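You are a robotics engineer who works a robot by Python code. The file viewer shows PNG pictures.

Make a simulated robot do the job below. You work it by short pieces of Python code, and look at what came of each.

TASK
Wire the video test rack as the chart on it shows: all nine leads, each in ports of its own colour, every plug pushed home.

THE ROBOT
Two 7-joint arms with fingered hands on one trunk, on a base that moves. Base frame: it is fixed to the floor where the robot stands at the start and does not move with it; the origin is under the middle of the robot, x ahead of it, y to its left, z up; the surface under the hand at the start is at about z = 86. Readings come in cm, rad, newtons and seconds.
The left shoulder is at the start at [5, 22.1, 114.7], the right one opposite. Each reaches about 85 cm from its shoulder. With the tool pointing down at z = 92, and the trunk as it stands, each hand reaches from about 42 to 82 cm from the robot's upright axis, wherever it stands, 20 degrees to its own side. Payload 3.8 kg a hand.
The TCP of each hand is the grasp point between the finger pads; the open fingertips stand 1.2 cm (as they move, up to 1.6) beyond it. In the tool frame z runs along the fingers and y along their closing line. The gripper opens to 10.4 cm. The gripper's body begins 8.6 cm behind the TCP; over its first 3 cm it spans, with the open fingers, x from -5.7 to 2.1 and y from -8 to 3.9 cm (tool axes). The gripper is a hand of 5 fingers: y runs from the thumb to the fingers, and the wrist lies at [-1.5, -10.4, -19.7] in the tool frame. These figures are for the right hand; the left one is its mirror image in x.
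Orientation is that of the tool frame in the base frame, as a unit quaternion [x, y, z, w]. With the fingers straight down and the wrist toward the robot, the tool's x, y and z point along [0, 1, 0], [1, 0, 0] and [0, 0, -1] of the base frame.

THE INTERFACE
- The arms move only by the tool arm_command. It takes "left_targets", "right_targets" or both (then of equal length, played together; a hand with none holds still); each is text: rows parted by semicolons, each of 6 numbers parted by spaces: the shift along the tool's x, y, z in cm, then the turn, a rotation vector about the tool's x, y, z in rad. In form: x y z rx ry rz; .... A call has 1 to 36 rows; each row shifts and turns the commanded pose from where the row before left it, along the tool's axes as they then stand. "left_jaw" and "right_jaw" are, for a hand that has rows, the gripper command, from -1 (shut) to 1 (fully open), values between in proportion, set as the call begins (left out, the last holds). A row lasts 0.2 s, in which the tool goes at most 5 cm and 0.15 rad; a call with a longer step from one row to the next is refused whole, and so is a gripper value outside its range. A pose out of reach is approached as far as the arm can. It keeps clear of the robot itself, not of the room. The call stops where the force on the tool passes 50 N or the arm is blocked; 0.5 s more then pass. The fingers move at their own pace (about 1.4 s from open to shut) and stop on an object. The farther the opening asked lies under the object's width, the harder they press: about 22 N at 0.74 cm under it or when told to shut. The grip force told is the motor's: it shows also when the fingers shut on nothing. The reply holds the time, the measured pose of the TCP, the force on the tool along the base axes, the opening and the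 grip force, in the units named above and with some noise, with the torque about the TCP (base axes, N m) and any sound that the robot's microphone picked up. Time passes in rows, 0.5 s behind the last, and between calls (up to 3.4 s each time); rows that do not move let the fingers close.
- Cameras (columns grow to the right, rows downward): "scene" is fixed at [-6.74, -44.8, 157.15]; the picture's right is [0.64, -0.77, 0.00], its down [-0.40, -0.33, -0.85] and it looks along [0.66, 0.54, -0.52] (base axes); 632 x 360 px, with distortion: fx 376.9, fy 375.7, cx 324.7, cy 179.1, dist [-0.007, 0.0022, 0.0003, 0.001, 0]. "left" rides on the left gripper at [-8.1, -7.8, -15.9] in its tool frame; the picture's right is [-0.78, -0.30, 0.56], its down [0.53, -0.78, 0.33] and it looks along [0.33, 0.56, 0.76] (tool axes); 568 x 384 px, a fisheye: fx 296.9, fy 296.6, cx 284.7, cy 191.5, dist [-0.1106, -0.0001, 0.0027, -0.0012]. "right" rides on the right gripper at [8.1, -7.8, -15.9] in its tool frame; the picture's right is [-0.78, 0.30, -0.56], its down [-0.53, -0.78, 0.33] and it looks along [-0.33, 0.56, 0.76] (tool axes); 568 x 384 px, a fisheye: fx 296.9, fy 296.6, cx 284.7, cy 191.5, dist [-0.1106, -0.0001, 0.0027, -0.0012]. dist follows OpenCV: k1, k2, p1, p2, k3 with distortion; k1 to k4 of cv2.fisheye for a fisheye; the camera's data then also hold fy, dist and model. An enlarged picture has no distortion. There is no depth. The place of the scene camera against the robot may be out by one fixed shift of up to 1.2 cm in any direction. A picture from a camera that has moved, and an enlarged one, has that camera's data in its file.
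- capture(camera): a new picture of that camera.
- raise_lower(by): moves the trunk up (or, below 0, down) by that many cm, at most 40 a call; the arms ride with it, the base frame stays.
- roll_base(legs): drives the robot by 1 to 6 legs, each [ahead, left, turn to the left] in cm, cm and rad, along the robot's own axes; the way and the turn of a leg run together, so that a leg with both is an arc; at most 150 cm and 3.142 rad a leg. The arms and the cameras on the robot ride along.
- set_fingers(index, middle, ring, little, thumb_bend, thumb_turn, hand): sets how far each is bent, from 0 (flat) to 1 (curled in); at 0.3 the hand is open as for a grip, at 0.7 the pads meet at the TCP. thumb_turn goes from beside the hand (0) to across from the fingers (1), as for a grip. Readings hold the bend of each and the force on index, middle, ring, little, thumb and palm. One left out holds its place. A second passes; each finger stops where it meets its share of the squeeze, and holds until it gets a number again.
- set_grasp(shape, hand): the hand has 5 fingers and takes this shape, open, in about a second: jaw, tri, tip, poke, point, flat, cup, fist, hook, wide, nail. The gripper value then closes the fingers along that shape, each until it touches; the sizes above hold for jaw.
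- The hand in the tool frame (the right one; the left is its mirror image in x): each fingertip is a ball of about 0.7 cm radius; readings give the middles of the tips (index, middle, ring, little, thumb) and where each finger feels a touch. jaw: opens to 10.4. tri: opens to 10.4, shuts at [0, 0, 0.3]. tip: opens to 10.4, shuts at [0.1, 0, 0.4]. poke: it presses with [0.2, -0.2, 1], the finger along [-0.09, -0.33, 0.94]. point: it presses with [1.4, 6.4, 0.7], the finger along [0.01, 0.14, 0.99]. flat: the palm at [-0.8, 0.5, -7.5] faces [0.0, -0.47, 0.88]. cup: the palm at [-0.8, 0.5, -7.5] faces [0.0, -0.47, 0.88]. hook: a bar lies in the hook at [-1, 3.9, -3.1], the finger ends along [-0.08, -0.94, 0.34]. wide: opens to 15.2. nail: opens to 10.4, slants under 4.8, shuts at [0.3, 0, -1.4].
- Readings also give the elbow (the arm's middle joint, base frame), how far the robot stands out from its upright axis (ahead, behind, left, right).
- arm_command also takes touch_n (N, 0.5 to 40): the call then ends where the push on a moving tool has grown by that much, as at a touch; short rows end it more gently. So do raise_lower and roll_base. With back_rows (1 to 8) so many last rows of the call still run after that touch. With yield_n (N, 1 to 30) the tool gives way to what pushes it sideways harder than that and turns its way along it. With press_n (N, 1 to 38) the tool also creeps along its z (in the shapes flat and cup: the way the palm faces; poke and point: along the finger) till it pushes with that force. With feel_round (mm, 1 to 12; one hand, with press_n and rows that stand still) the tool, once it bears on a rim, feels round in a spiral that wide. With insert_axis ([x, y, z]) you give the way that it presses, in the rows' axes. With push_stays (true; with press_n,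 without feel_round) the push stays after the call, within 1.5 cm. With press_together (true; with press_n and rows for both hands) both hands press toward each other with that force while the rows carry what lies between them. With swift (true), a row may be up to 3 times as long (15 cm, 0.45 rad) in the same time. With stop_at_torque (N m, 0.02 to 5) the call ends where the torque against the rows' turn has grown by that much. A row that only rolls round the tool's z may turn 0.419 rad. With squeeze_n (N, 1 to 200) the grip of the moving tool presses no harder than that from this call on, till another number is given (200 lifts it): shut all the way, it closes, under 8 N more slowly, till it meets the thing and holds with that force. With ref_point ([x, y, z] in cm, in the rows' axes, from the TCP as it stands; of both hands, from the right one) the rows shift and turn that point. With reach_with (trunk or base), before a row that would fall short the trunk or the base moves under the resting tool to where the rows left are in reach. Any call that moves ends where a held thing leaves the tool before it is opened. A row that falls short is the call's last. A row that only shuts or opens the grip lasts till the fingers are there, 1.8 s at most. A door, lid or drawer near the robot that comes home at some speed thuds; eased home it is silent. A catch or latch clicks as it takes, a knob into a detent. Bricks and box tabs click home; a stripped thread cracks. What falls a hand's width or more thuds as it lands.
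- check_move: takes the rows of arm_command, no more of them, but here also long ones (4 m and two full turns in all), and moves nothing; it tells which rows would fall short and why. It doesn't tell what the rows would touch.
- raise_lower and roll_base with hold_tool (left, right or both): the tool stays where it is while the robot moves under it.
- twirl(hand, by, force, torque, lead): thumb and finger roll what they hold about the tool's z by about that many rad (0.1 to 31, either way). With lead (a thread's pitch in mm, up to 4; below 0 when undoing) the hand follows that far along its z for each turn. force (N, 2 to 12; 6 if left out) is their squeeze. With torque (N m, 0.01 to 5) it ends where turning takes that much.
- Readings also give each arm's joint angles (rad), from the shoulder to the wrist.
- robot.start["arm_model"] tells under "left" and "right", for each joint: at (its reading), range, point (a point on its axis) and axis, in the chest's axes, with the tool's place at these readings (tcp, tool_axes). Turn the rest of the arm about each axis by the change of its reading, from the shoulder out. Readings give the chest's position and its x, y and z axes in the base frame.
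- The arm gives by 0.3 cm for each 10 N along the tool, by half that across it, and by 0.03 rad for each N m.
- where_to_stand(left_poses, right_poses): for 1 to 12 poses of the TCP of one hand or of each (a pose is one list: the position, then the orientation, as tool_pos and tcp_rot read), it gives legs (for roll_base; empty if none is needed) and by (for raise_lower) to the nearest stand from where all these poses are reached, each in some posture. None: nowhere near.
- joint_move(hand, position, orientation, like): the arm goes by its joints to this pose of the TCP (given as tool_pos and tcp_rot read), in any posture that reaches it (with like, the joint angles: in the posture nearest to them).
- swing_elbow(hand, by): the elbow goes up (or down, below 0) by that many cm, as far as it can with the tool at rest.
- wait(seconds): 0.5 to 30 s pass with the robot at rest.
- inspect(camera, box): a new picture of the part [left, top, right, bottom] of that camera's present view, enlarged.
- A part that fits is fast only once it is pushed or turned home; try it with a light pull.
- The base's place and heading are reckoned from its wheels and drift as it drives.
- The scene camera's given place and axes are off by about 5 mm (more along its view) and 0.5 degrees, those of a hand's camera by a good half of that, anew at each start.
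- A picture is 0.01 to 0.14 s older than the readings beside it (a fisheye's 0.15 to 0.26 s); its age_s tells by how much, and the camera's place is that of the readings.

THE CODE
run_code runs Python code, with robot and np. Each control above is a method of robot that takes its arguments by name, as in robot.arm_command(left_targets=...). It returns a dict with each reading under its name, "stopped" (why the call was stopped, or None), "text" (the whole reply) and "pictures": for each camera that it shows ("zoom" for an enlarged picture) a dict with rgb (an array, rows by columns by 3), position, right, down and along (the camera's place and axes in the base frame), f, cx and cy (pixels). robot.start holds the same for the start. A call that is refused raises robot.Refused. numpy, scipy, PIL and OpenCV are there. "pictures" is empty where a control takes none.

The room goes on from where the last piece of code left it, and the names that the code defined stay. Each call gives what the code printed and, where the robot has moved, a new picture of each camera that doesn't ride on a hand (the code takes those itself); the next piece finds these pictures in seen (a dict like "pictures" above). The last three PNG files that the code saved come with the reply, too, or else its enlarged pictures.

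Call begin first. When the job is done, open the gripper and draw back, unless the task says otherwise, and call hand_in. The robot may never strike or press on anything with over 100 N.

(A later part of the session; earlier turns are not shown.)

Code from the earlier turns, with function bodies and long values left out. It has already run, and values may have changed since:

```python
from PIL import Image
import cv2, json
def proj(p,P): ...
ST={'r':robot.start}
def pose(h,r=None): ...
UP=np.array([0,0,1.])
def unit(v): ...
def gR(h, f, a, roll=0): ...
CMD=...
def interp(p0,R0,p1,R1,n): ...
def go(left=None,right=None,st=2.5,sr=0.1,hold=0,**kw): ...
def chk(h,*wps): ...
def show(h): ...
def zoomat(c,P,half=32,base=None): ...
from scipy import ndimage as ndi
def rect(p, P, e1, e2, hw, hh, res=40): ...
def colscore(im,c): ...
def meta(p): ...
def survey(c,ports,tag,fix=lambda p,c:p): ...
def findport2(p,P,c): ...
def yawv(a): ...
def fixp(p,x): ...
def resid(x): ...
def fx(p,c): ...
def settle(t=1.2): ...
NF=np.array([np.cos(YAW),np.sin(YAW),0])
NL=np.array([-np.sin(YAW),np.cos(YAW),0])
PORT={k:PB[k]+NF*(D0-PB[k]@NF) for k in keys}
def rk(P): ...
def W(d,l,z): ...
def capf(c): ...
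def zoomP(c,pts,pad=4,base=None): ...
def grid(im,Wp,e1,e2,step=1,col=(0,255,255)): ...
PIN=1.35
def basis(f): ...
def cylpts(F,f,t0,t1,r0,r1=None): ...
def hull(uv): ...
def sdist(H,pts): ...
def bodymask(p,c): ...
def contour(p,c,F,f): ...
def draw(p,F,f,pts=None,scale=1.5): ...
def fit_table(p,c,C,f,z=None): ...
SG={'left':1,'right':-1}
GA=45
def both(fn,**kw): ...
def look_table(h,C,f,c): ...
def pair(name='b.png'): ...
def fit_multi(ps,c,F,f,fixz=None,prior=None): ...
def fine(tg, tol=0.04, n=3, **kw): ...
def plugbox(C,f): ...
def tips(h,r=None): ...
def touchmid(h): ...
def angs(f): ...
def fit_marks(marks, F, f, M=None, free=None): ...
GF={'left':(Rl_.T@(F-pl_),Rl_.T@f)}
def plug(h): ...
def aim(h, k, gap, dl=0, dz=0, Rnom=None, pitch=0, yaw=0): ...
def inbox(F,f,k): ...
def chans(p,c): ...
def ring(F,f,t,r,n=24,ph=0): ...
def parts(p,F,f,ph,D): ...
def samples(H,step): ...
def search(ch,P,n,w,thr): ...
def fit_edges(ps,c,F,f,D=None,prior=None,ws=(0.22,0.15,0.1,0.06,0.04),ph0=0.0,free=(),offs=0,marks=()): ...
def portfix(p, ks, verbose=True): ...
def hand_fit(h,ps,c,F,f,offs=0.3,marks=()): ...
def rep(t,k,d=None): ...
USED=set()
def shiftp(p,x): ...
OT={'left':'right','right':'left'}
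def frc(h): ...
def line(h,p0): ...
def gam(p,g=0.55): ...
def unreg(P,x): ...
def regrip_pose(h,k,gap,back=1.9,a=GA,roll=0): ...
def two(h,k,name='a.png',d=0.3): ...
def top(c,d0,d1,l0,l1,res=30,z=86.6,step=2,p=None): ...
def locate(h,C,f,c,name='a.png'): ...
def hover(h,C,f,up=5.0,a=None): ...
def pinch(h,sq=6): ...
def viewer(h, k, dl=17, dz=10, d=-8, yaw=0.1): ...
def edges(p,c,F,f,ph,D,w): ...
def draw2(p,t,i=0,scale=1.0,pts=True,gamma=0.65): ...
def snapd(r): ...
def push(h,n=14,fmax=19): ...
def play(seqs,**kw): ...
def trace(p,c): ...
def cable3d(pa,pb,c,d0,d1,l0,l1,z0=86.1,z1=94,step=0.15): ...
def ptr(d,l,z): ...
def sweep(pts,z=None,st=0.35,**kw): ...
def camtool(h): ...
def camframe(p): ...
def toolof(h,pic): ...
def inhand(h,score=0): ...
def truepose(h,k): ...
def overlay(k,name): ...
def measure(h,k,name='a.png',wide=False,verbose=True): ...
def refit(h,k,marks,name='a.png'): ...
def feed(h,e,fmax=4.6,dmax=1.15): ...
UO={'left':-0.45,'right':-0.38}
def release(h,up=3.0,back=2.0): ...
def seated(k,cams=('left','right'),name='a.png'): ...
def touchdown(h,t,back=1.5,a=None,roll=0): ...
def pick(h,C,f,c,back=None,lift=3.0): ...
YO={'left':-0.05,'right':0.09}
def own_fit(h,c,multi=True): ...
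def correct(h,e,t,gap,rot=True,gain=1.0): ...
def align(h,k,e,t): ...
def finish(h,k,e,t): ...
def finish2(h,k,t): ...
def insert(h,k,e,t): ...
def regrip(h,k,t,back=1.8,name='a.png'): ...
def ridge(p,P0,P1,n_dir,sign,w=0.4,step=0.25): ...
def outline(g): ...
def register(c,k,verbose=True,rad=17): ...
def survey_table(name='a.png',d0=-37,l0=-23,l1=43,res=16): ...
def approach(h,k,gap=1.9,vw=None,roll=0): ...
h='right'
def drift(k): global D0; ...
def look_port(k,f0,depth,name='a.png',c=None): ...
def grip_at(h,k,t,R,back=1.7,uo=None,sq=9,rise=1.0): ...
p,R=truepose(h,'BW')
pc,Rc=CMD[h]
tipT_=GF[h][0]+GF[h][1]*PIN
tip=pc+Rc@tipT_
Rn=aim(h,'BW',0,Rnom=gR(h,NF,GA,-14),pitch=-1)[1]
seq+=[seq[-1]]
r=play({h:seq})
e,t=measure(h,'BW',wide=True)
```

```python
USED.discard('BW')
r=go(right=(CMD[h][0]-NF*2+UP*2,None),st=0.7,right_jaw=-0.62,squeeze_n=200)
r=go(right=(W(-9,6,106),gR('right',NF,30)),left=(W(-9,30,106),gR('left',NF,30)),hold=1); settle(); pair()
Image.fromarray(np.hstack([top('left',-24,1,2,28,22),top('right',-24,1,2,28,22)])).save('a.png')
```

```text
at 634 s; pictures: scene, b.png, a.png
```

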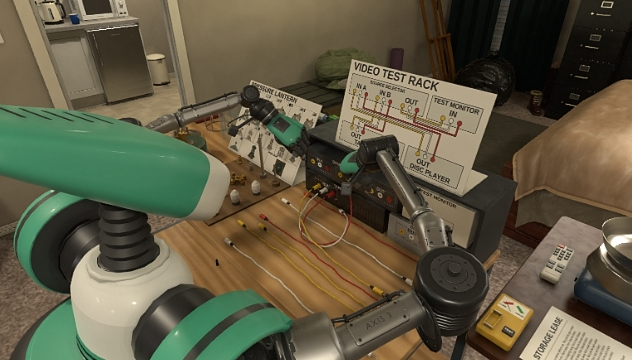

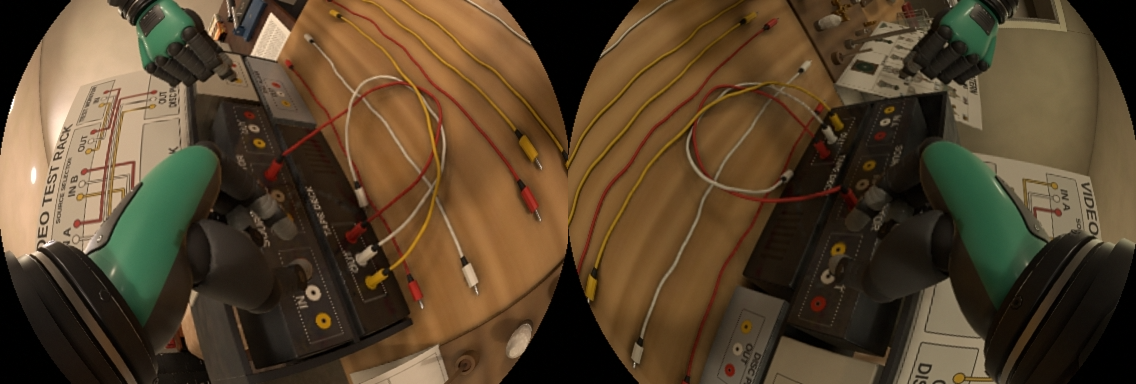

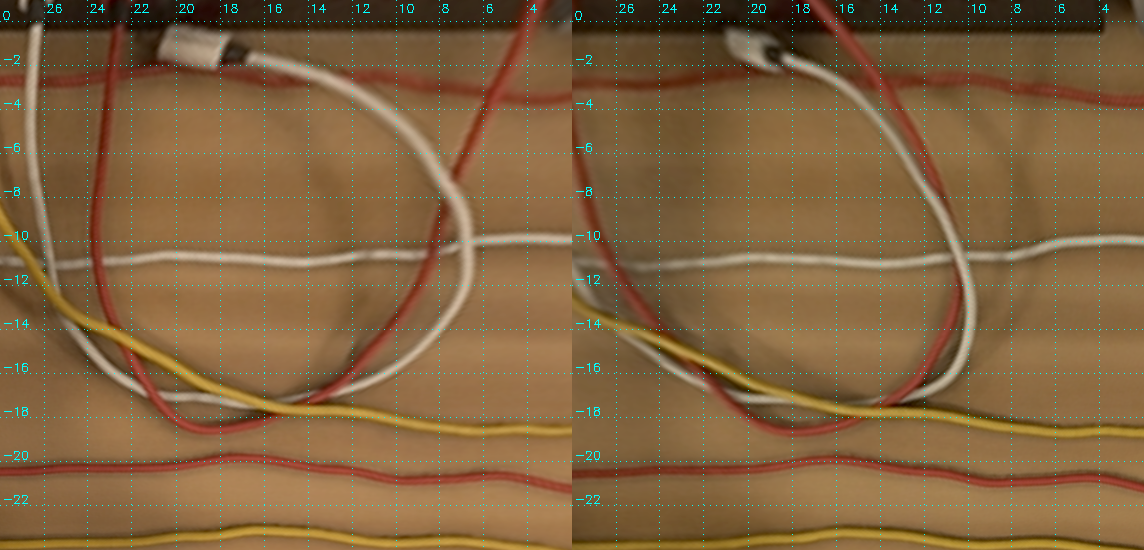

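```python
pts=[W(d,l,z) for d in (-17,0) for l in (7,22) for z in (86,94)]
zl_=shiftp(zoomP('left',pts),register('left','BW',False)); zr_=shiftp(zoomP('right',pts),register('right','BW',False))
Image.fromarray(np.hstack([gam(zl_,0.7),gam(zr_,0.7)])).save('a.png')
def follow(pa,pb,c,P0,dir0,n=30,step=1.0):
    ms=[ndi.gaussian_filter(ndi.distance_transform_edt(bodymask(p,c)),1) for p in (pa,pb)]; P=np.array(P0,float); d=unit(dir0); out=[]
    for i in range(n):
        a,b=basis(d); g=np.arange(-0.55,0.56,0.04); A,B=np.meshgrid(g,g); Q=P+A.ravel()[:,None]*a+B.ravel()[:,None]*b; s=np.ones(len(Q))
        for p,m in zip((pa,pb),ms):
            uv=proj(p,Q); s*=np.minimum(ndi.map_coordinates(m,[uv[:,1],uv[:,0]],order=1,cval=0),4)+0.02
        s*=np.exp(-(A.ravel()**2+B.ravel()**2)/0.5); Pn=Q[np.argmax(s)]
        if out: d=unit(0.3*d+0.7*unit(Pn-out[-1]))
        out.append(Pn); P=Pn+d*step
    return np.array(out)
tr=follow(zl_,zr_,'W',W(-1.6,17.2,87.2),unit(-NL-0.3*NF+0.3*UP),22)
print(np.array([rk(x) for x in tr]).round(1).tolist())
tr2=follow(zl_,zr_,'R',W(-4.2,14.5,98.2),unit(-NL*0.6-0.5*NF-0.6*UP),22)
print(np.array([rk(x) for x in tr2]).round(1).tolist())
ims=[]
for p in (zl_,zr_):
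    im=gam(p,0.7).copy()
    for T_,col in ((tr,(0,255,0)),(tr2,(0,255,255))):
        for u,v in proj(p,T_): cv2.circle(im,(int(u),int(v)),2,col,-1)
    ims.append(im)
Image.fromarray(np.hstack(ims)).save('a.png')
```

```text
[[-2.1, 17.4, 87.3], [-2.7, 16.6, 87.8], [-3.3, 15.9, 88.3], [-3.8, 15.1, 88.6], [-4.4, 14.3, 88.8], [-5.0, 13.6, 89.0], [-5.7, 12.9, 89.2], [-6.5, 12.2, 89.4], [-7.3, 11.7, 89.5], [-8.2, 11.2, 89.4], [-9.0, 10.6, 89.5], [-9.9, 10.1, 89.5], [-10.8, 9.7, 89.3], [-11.7, 9.3, 89.0], [-12.7, 9.2, 88.8], [-13.7, 9.3, 88.4], [-14.6, 9.6, 87.8], [-15.3, 10.1, 87.3], [-16.0, 10.8, 86.9], [-16.4, 11.7, 86.4], [-16.8, 12.8, 86.5], [-16.8, 13.9, 86.6]]
[[-3.7, 14.5, 97.8], [-3.9, 13.9, 96.9], [-4.2, 13.4, 96.1], [-4.6, 12.9, 95.3], [-4.9, 12.4, 94.5], [-5.3, 12.0, 93.7], [-5.8, 11.6, 92.9], [-6.3, 11.2, 92.1], [-6.8, 10.9, 91.3], [-7.5, 10.6, 90.6], [-8.2, 10.4, 89.9], [-8.9, 10.2, 89.2], [-9.7, 10.0, 88.6], [-10.5, 9.7, 88.1], [-11.2, 9.4, 87.5], [-12.0, 9.3, 86.9], [-12.7, 9.2, 86.2], [-13.3, 9.1, 85.4], [-13.9, 9.1, 84.6], [-14.5, 9.1, 83.7], [-15.0, 9.1, 82.9], [-15.4, 9.2, 82.0]]
at 634 s; pictures: a.png
```

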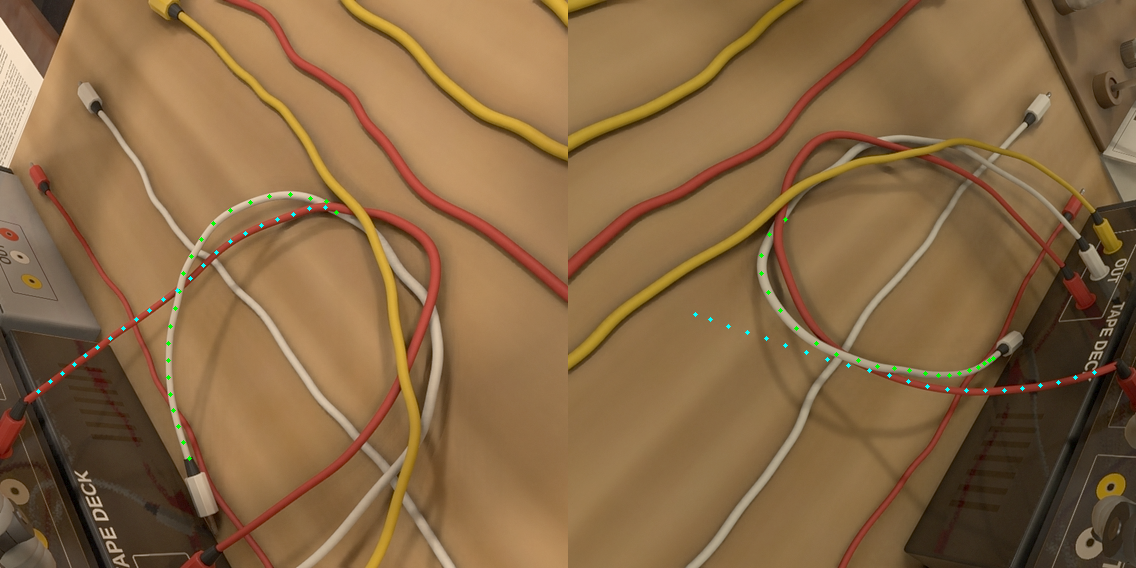

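```python
Pc=tr[13]*0.5+tr[14]*0.5; fc=unit(tr[12]-tr[15]); print(rk(Pc),angs(fc))
fh=unit(np.r_[fc[:2],0]); R=gR(h,fh,40); P=Pc-fh*0.25+UP*0.2
go(right=(P+UP*4,R),right_jaw=-0.7,left=(W(-10,26,101),gR('left',yawv(-0.3),40)),st=1.5,hold=1)
go(right=(P,R),st=0.5,hold=2); settle(); show(h)
def cablecheck(h,Pc,fc,c,name='a.png'):
    box=[Pc+fc*3,Pc-fc*3,Pc+UP*2,Pc-UP*2,Pc+NL*2.5,Pc-NL*2.5]; ims=[]
    p,R=pose(h); p=(p+CMD[h][0])/2
    for cam in (h,OT[h]):
        z=zoomP(cam,box); im=gam(z,0.6).copy()
        for X,col in [(p+R@np.array(x),(255,0,255)) for x in ST['r'][h+'_fingertips'][::4]]+[(Pc+fc*s,(0,255,0)) for s in (-2,-1,0,1,2)]:
            u,v=proj(z,X); cv2.circle(im,(int(u),int(v)),3,col,-1)
        ims.append(im)
    Image.fromarray(np.hstack(ims)).save(name)
cablecheck(h,Pc,fc,'W')
```

```text
[-12.22   9.24  88.91] [ 8.1 18.2]
right pos [58.31, 3.33, 89.08] err [-0.11 -0.06 -0.03] F [-0.09, -0.39, 0.17] open 1.46 grip 0.0 ff [0.0, 0.1, 0.0, 0.0, 0.0, 0.0] q [1.543, 0.583, -1.632, 1.693, 1.091, -0.56, -0.534]
at 640 s; pictures: scene, a.png
```

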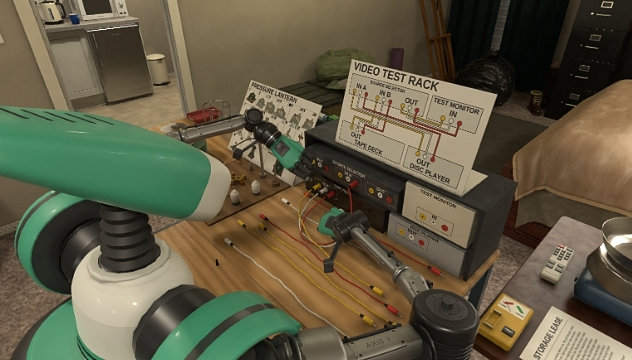

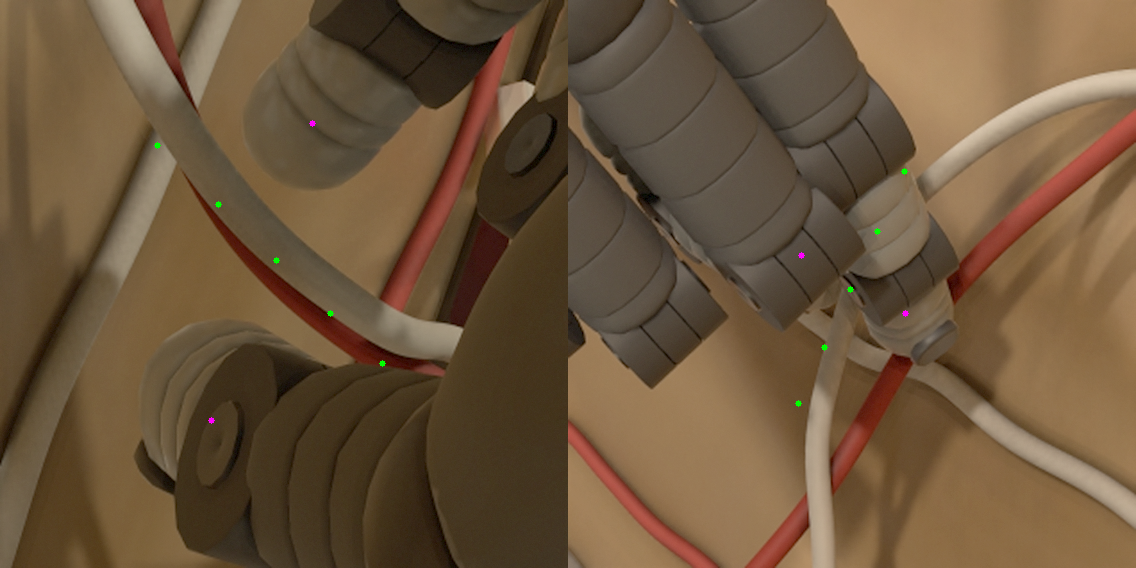

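```python
pinch(h,8); settle(0.5); cablecheck(h,Pc,fc,'W')
go(right=(CMD[h][0]+UP*3-NL*1-NF*1,None),st=0.5); settle(0.8); show(h); pair()
```

```text
right pinch open 0.0 ff 0.0 0.0 F [ 0.1 -0.3 -0.2] z 89.08 [[0.15, 0.48, 0.45], [-0.02, -0.62, 0.4]] [None, None]
right pos [57.39, 2.48, 92.09] err [ 0.06 -0.02 -0.02] F [0.27, 0.05, -0.09] open 0.0 grip 8.1 ff [0.0, 0.0, 0.0, 0.1, 0.0, 0.0] q [1.587, 0.635, -1.604, 1.772, 1.129, -0.613, -0.532]
at 646 s; pictures: scene, a.png, b.png
```

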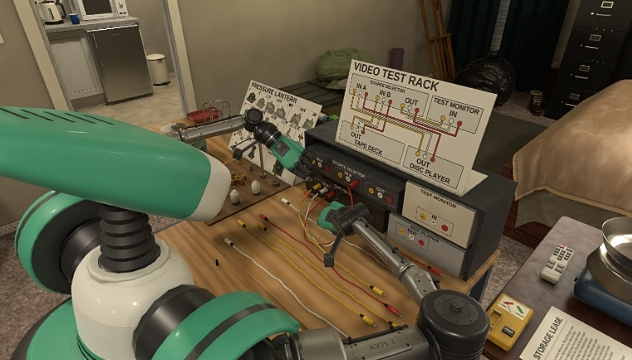

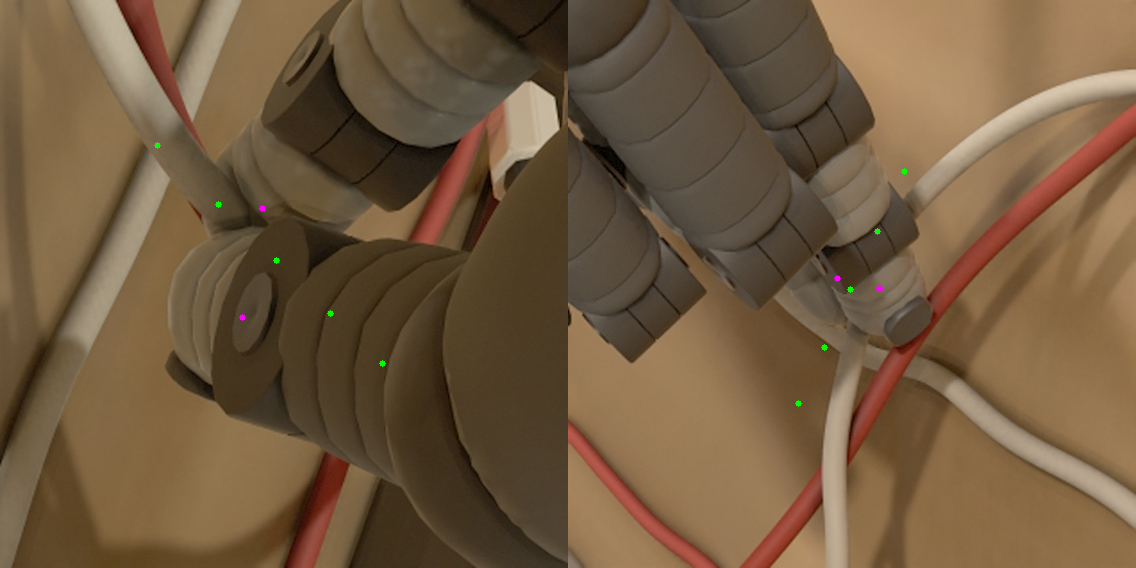

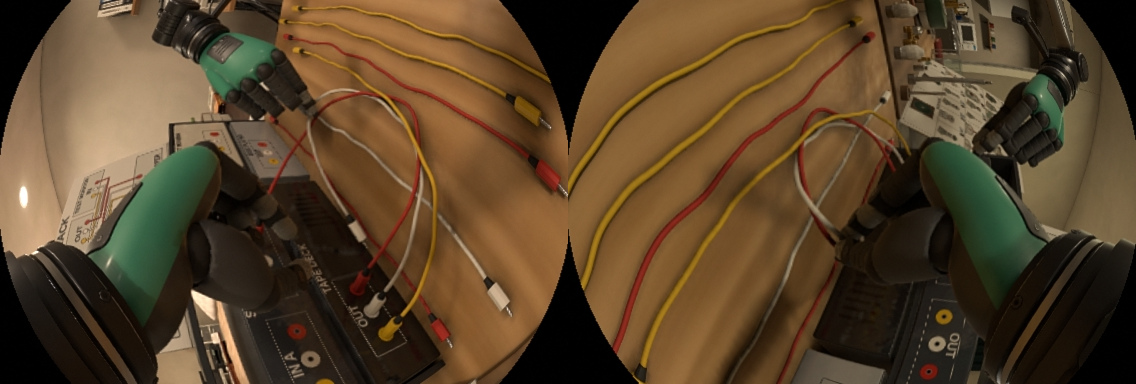

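```python
go(right=(CMD[h][0]+UP*2,None),right_jaw=-0.7,squeeze_n=200,hold=3); settle()
pts=[W(d,l,z) for d in (-16,-8) for l in (7,13) for z in (86,91)]
za_=zoomP('left',pts); zb_=zoomP('right',pts)
tr3=follow(za_,zb_,'W',tr[11],unit(tr[12]-tr[11]),6); print(np.array([rk(x) for x in tr3]).round(2).tolist())
Pc=tr3[2]*0.5+tr3[3]*0.5 if np.linalg.norm(tr3[2]-tr[13])<0.9 else Pc
P=Pc-fh*0.1-UP*0.45+NL*(-0.15)
go(right=(P+UP*3,R),st=1,hold=1); go(right=(P,R),st=0.4,hold=2); settle(); show(h); cablecheck(h,Pc,fc,'W')
pinch(h,8); settle(0.5); cablecheck(h,Pc,fc,'W','b.png')
```

```text
[[-9.87, 10.07, 89.47], [-10.79, 9.68, 89.34], [-11.68, 9.25, 89.21], [-12.75, 9.36, 88.54], [-13.37, 8.78, 87.61], [-14.4, 8.83, 87.09]]
right pos [58.46, 3.13, 88.45] err [-0.11 -0.18  0.03] F [0.19, 0.12, 0.19] open 1.68 grip 0.1 ff [0.0, 0.0, 0.1, 0.0, 0.1, 0.0] q [1.527, 0.579, -1.63, 1.681, 1.084, -0.552, -0.543]
right pinch open 0.0 ff 0.0 0.1 F [-0.  -0.2 -0. ] z 88.45 [[0.16, 0.39, 0.4], [-0.1, -0.54, 0.4]] [None, None]
at 658 s; pictures: scene, a.png, b.png
```

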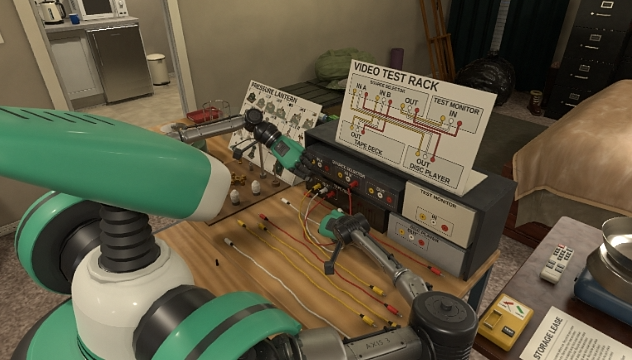

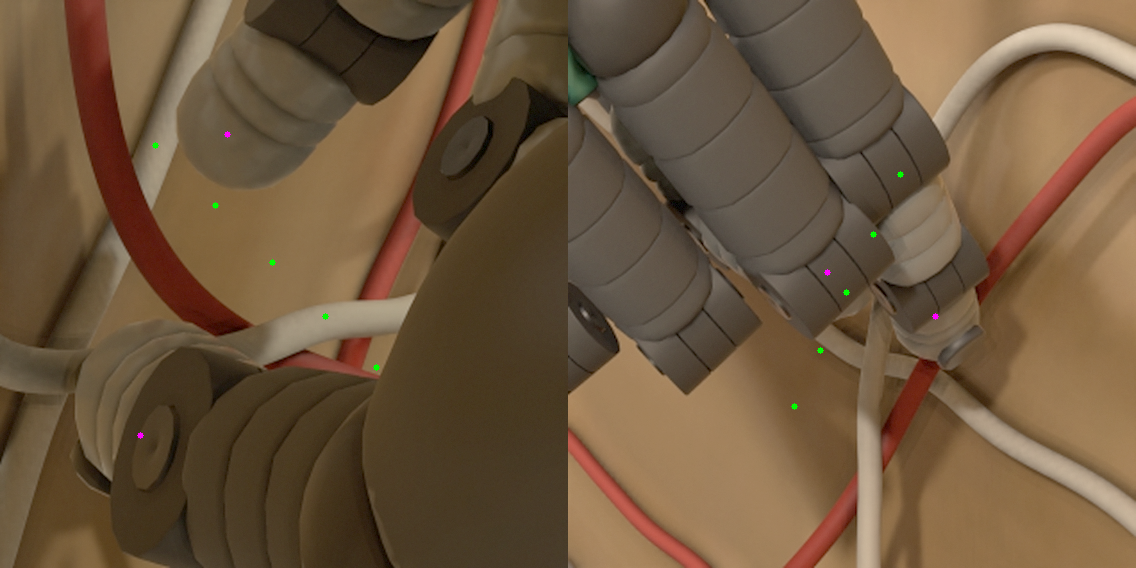

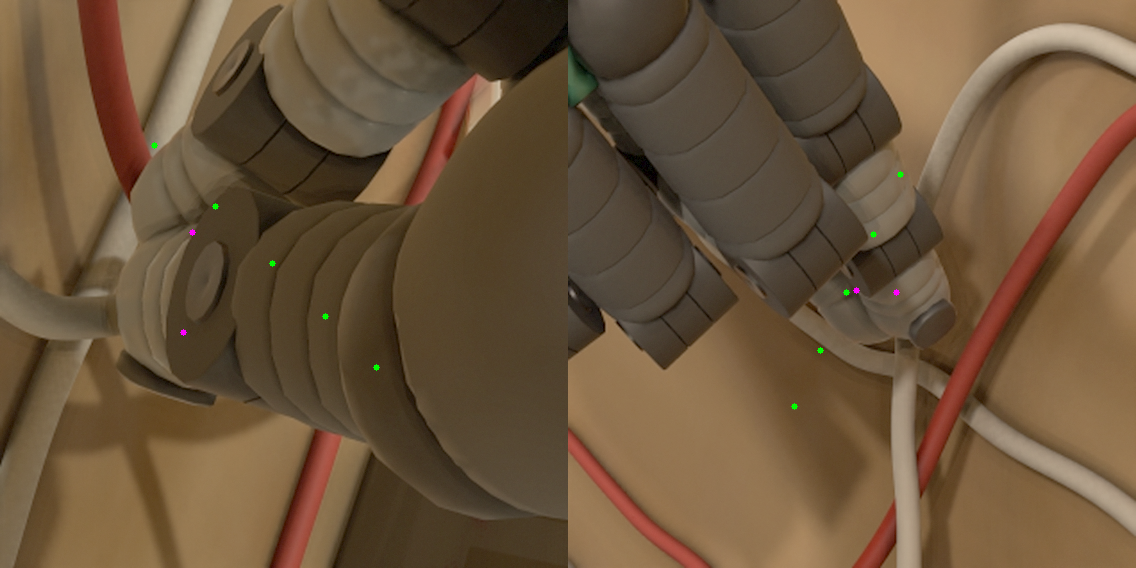

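```python
go(right=(CMD[h][0]+UP*5,None),st=0.8); go(right=(W(-9,3,103),gR('right',NF,30)),right_jaw=-0.55,squeeze_n=200,hold=2); settle()
pts=[W(d,l,z) for d in (-17,0) for l in (5,22) for z in (86,92)]
zl_=shiftp(zoomP('left',pts),register('left','BW',False)); zr_=shiftp(zoomP('right',pts),register('right','BW',False))
tr=follow(zl_,zr_,'W',W(-2.4,17.0,87.4),unit(-NL-0.6*NF+0.4*UP),21); print(np.array([rk(x) for x in tr]).round(1).tolist())
tr2=follow(zl_,zr_,'R',W(-5.3,12,93.7),unit(-NL*0.4-0.5*NF-0.8*UP),16); print(np.array([rk(x) for x in tr2]).round(1).tolist())
def showtr(ps,trs,name='a.png'):
    ims=[]
    for p in ps:
        im=gam(p,0.7).copy()
        for T_,col in zip(trs,((0,255,0),(0,255,255))):
            for u,v in proj(p,T_): cv2.circle(im,(int(u),int(v)),2,col,-1)
        ims.append(im)
    Image.fromarray(np.hstack(ims)).save(name)
showtr((zl_,zr_),(tr,tr2))
```

```text
[[-2.8, 17.3, 87.5], [-3.4, 16.5, 87.7], [-4.0, 15.7, 87.9], [-4.5, 14.9, 88.0], [-5.2, 14.1, 88.2], [-5.9, 13.4, 88.3], [-6.6, 12.7, 88.5], [-7.3, 12.0, 88.6], [-8.1, 11.4, 88.6], [-8.8, 10.7, 88.7], [-9.5, 10.0, 88.7], [-10.2, 9.3, 88.7], [-11.0, 8.6, 88.6], [-11.8, 8.0, 88.5], [-12.7, 7.6, 88.3], [-13.8, 7.6, 87.9], [-14.7, 7.8, 87.5], [-15.6, 8.4, 87.0], [-16.1, 9.3, 86.5], [-16.3, 10.4, 86.2], [-16.3, 11.5, 86.1]]
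[[-4.9, 12.0, 93.4], [-5.2, 11.6, 92.6], [-5.6, 11.2, 91.8], [-6.2, 10.9, 91.0], [-6.8, 10.6, 90.2], [-7.5, 10.3, 89.5], [-8.3, 10.1, 88.9], [-9.0, 9.9, 88.3], [-10.1, 9.8, 88.0], [-11.0, 9.6, 87.6], [-12.0, 9.7, 87.3], [-13.0, 10.1, 87.1], [-13.9, 10.6, 87.0], [-14.7, 11.1, 86.8], [-15.5, 11.7, 86.7], [-16.2, 12.5, 86.6]]
at 665 s; pictures: scene, a.png
```

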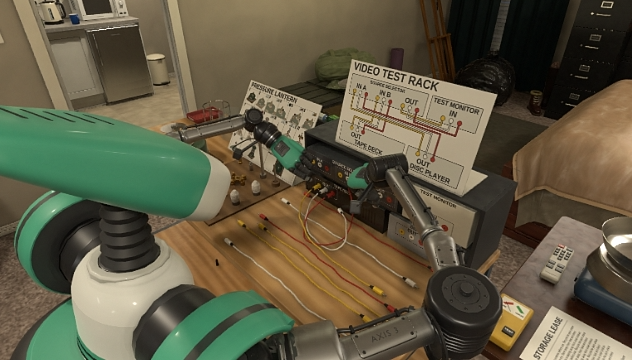

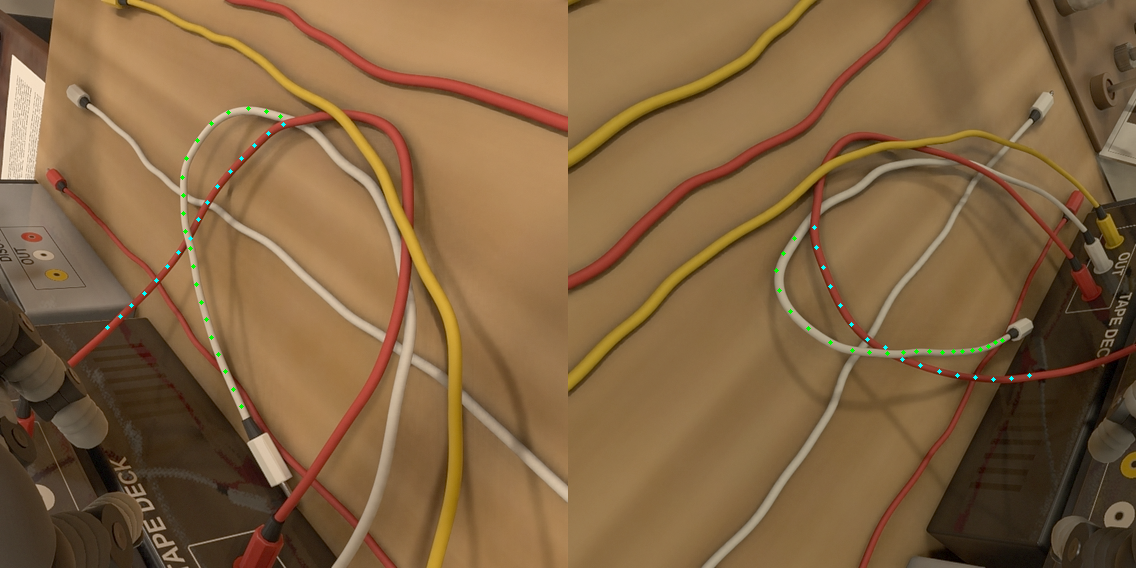

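```python
Pc=tr[14]*0.7+tr[13]*0.3; fc=unit(tr[12]-tr[16]); print(rk(Pc),angs(fc))
fh=unit(np.r_[fc[:2],0]); R=gR(h,fh,25); P=Pc-fh*0.15-NL*0.25; P[2]=87.55
go(right=(P+UP*4,R),right_jaw=-0.56,st=1.5,hold=1); go(right=(P,R),st=0.4,hold=2); settle(0.6); show(h); cablecheck(h,Pc,fc,'W')
pinch(h,8); settle(0.5)
go(right=(CMD[h][0]+UP*3-NL*2-NF*0.5,None),st=0.5); settle(0.8); show(h); pair()
```

```text
[-12.45   7.75  88.37] [11.7 16. ]
right pos [58.1, 1.39, 87.58] err [-0.02 -0.28  0.03] F [0.4, -0.01, 0.51] open 2.28 grip 0.0 ff [0.1, 0.1, 0.1, 0.0, 0.0, 0.0] q [1.518, 0.545, -1.553, 1.494, 1.634, -0.735, -0.97]
right pinch open 0.02 ff 0.0 0.0 F [0.1 0.  0.2] z 87.58 [[0.16, 0.41, 0.4], [0.01, -0.4, 0.17]] [None, None]
right pos [57.4, -0.39, 90.59] err [-0.02 -0.12  0.04] F [0.55, 0.02, -0.2] open 0.02 grip 7.9 ff [0.0, 0.0, 0.1, 0.0, 0.0, 0.0] q [1.552, 0.616, -1.518, 1.569, 1.655, -0.789, -0.96]
at 677 s; pictures: scene, a.png, b.png
```

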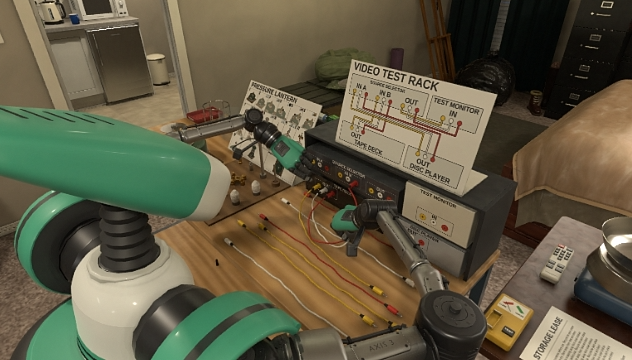

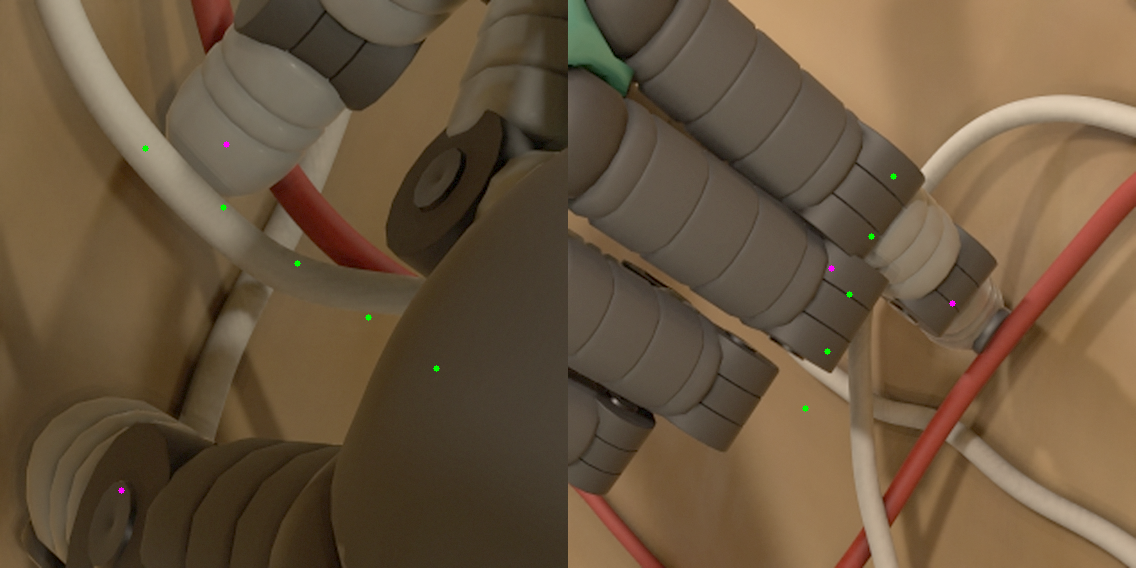

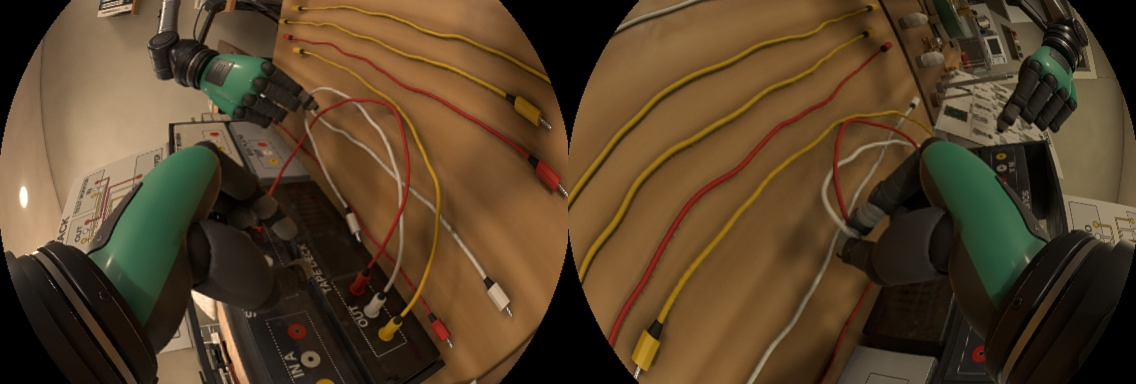

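```python
p,R=pose(h); box=[p+e*s*4.5 for e in (NF,NL,UP) for s in (1,-1)]
Image.fromarray(np.hstack([gam(zoomP(c,box),0.6) for c in ('right','left')])).save('a.png')
```

```text
at 677 s; pictures: a.png
```

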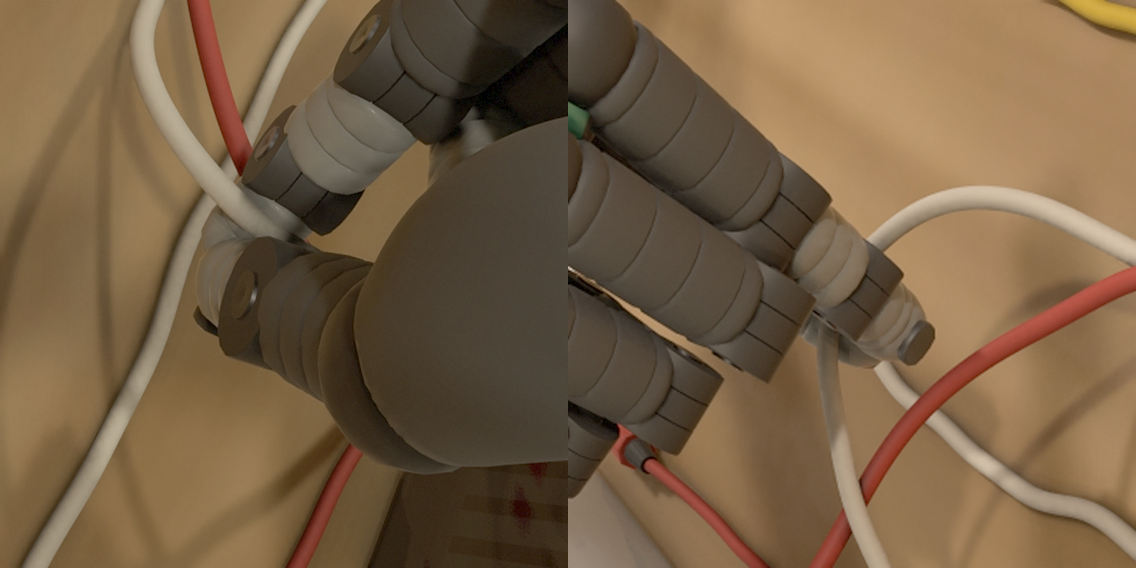

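```python
go(right=(W(-12,2,96),gR(h,yawv(0),25)),st=0.7); settle(0.8); print(frc(h)); pair('a.png')
go(right=(W(-12,-2,98),gR(h,yawv(-0.4),25)),st=0.6); settle(0.8); print(frc(h)); pair('b.png')
```

```text
[0.1 0.5 0.1]
[ 3.1  8.7 -2.3]
at 685 s; pictures: scene, a.png, b.png
```

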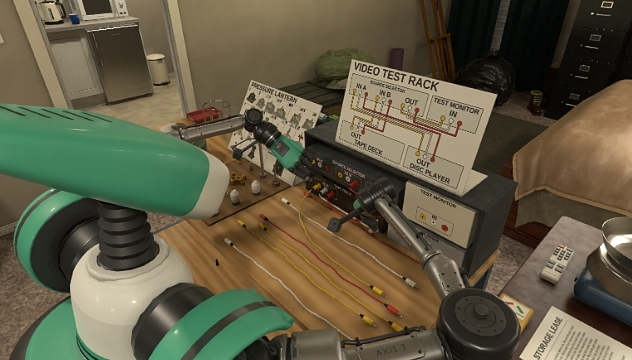

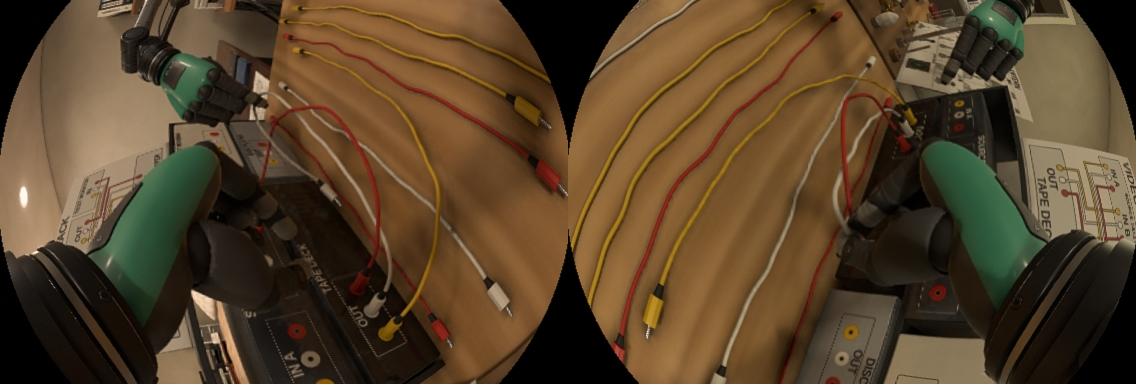

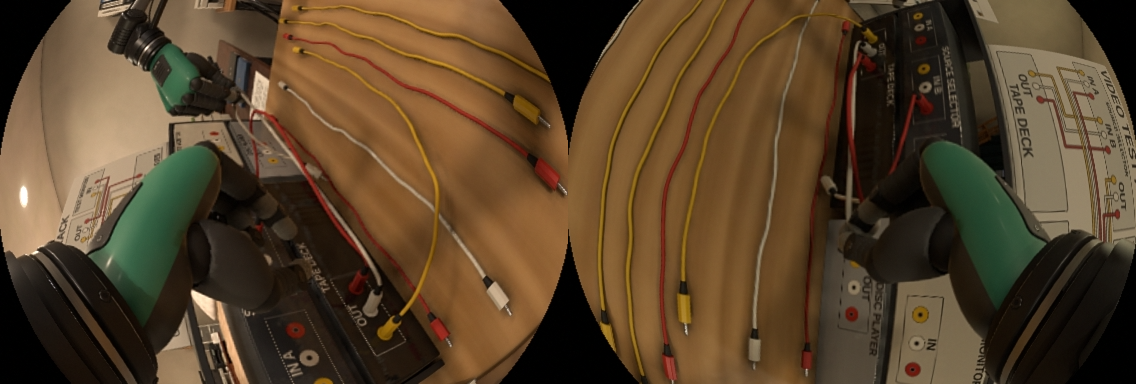

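```python
go(right=(W(-12,2.5,98),None),st=1.0); settle(1.0); print(frc(h)); pair('b.png')
p,R=pose(h); box=[W(d,l,z) for d in (-14,-2) for l in (0,18) for z in (87,100)]
Image.fromarray(np.hstack([gam(zoomP(c,box),0.6) for c in ('right','left')])).save('a.png')
```

```text
[-0.3  0.  -0.2]
at 691 s; pictures: scene, b.png, a.png
```

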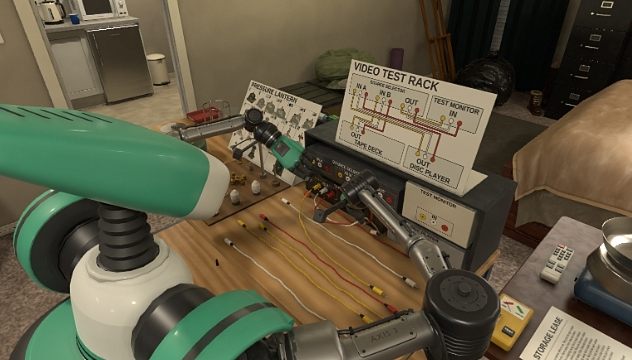

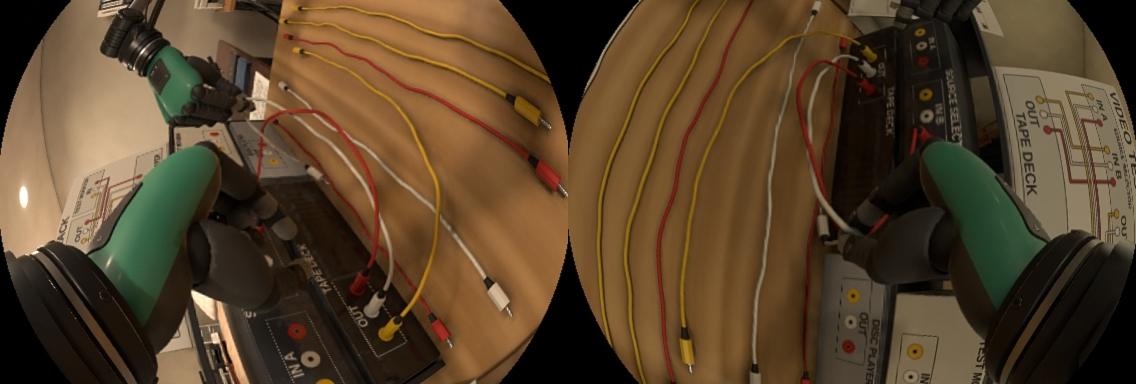

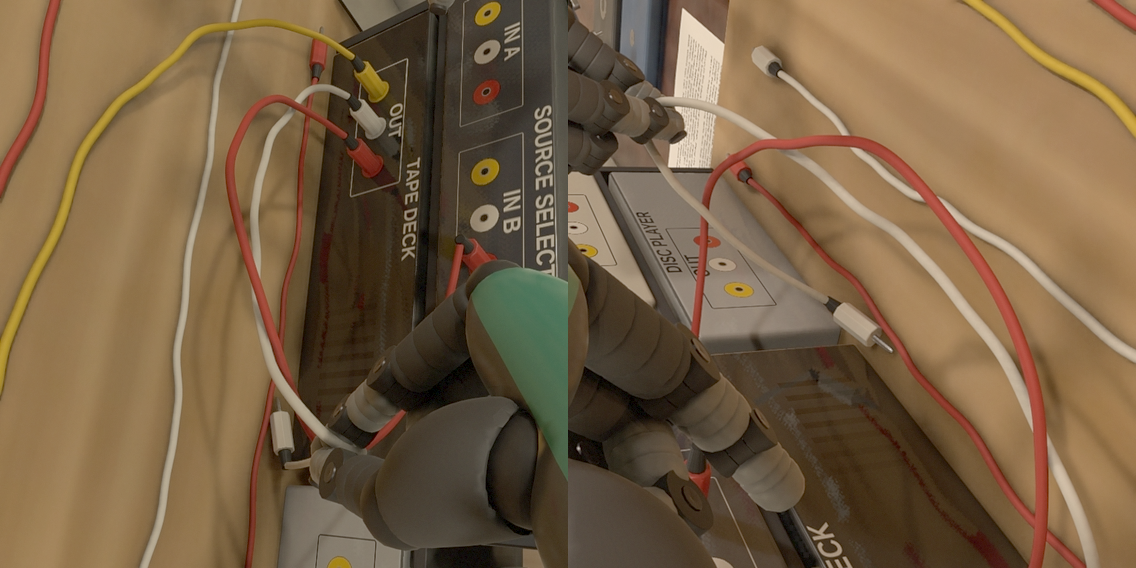

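```python
r=go(right=(W(-13,7,103),gR(h,yawv(-0.9),25)),st=0.5,sr=0.05,touch_n=2.5); 
r=go(right=(W(-13,6,104),gR(h,yawv(-1.5),25)),st=0.5,sr=0.05,touch_n=2.5); settle(2.0); print(frc(h)); pair('b.png')
box=[W(d,l,z) for d in (-18,-2) for l in (-6,14) for z in (87,104)]
Image.fromarray(np.hstack([gam(zoomP(c,box),0.6) for c in ('right','left')])).save('a.png')
```

```text
[-0.   0.3 -0.4]
at 700 s; pictures: scene, b.png, a.png
```

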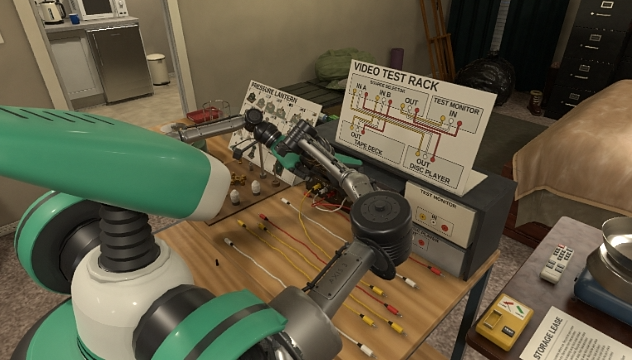

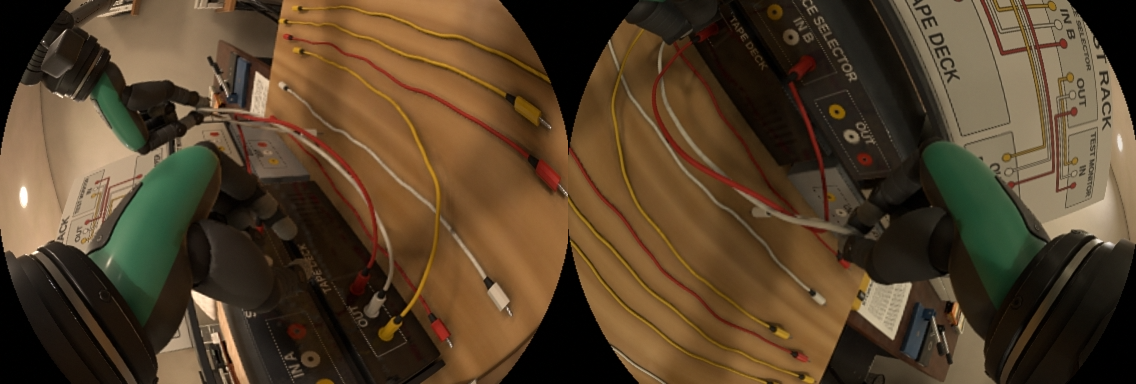

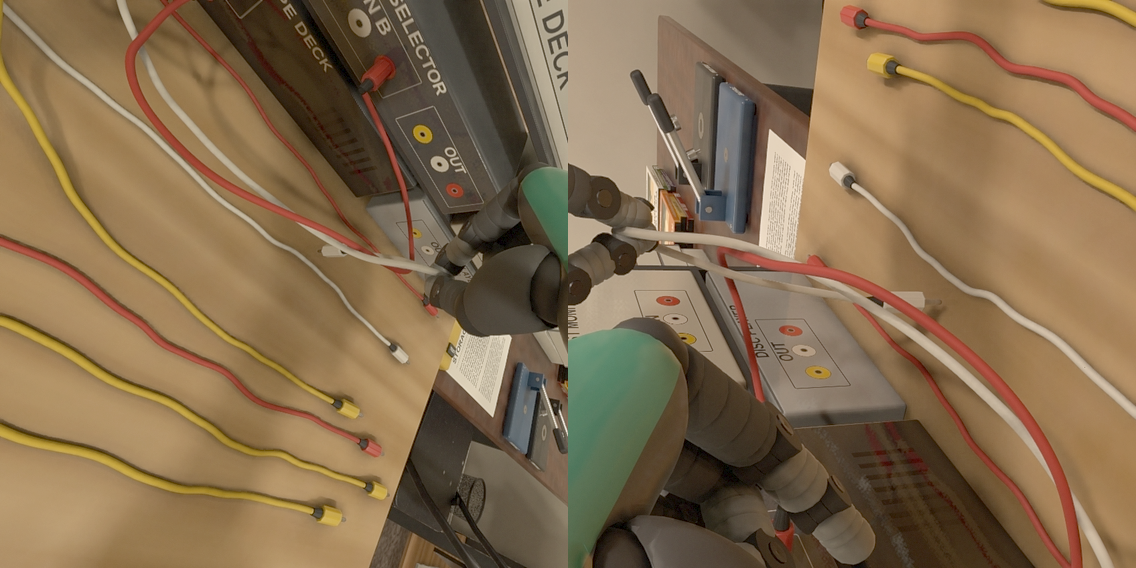

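```python
p,R=pose(h); box=[p+NF*4+UP*1,p-NF*1,p-UP*9+NF*5,p-UP*9-NF*1,p+NL*4,p-NL*3]
za_=zoomP('right',box); zb_=zoomP('left',box)
Image.fromarray(np.hstack([gam(za_,0.6),gam(zb_,0.6)])).save('a.png')
```

```text
at 700 s; pictures: a.png
```

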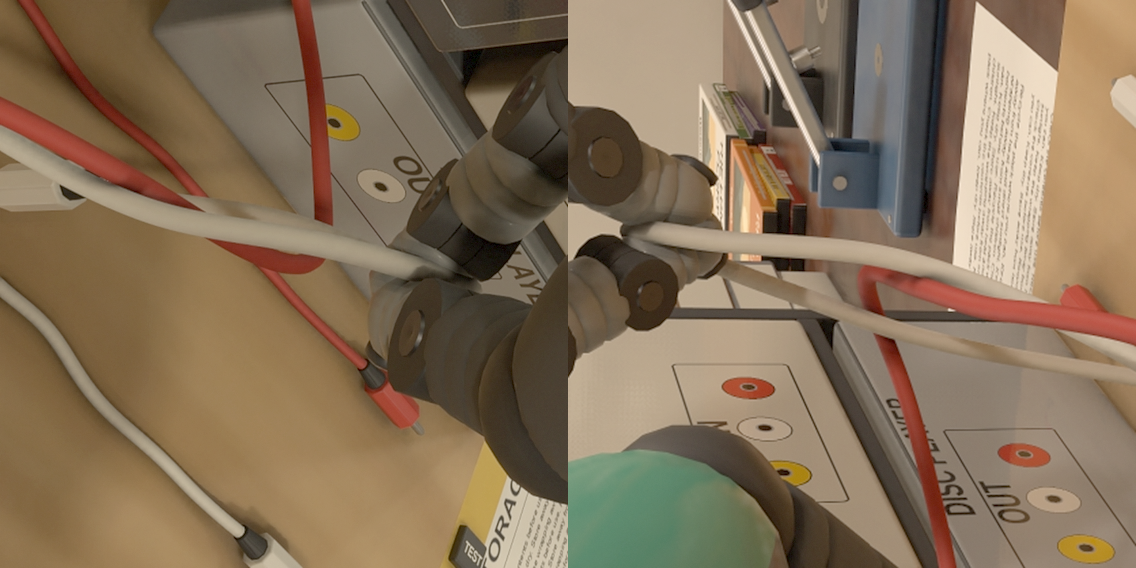

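```python
go(left=(W(-10,36,105),gR('left',yawv(-0.25),40)),st=1.5)
r=go(right=(W(-12,10,104),gR(h,yawv(-0.5),25)),st=0.6,sr=0.06,touch_n=2.5)
r=go(right=(W(-10,16,104.5),gR(h,yawv(-0.3),25)),st=0.5,sr=0.05,touch_n=2.5); settle(2.0); print(frc(h)); pair('b.png')
box=[W(d,l,z) for d in (-16,-1) for l in (9,24) for z in (86.5,98)]
za_=zoomP('right',box); zb_=zoomP('left',box)
Image.fromarray(np.hstack([gam(za_,0.6),gam(zb_,0.6)])).save('a.png')
```

```text
[ 0.1 -0.2  0.1]
at 711 s; pictures: scene, b.png, a.png
```

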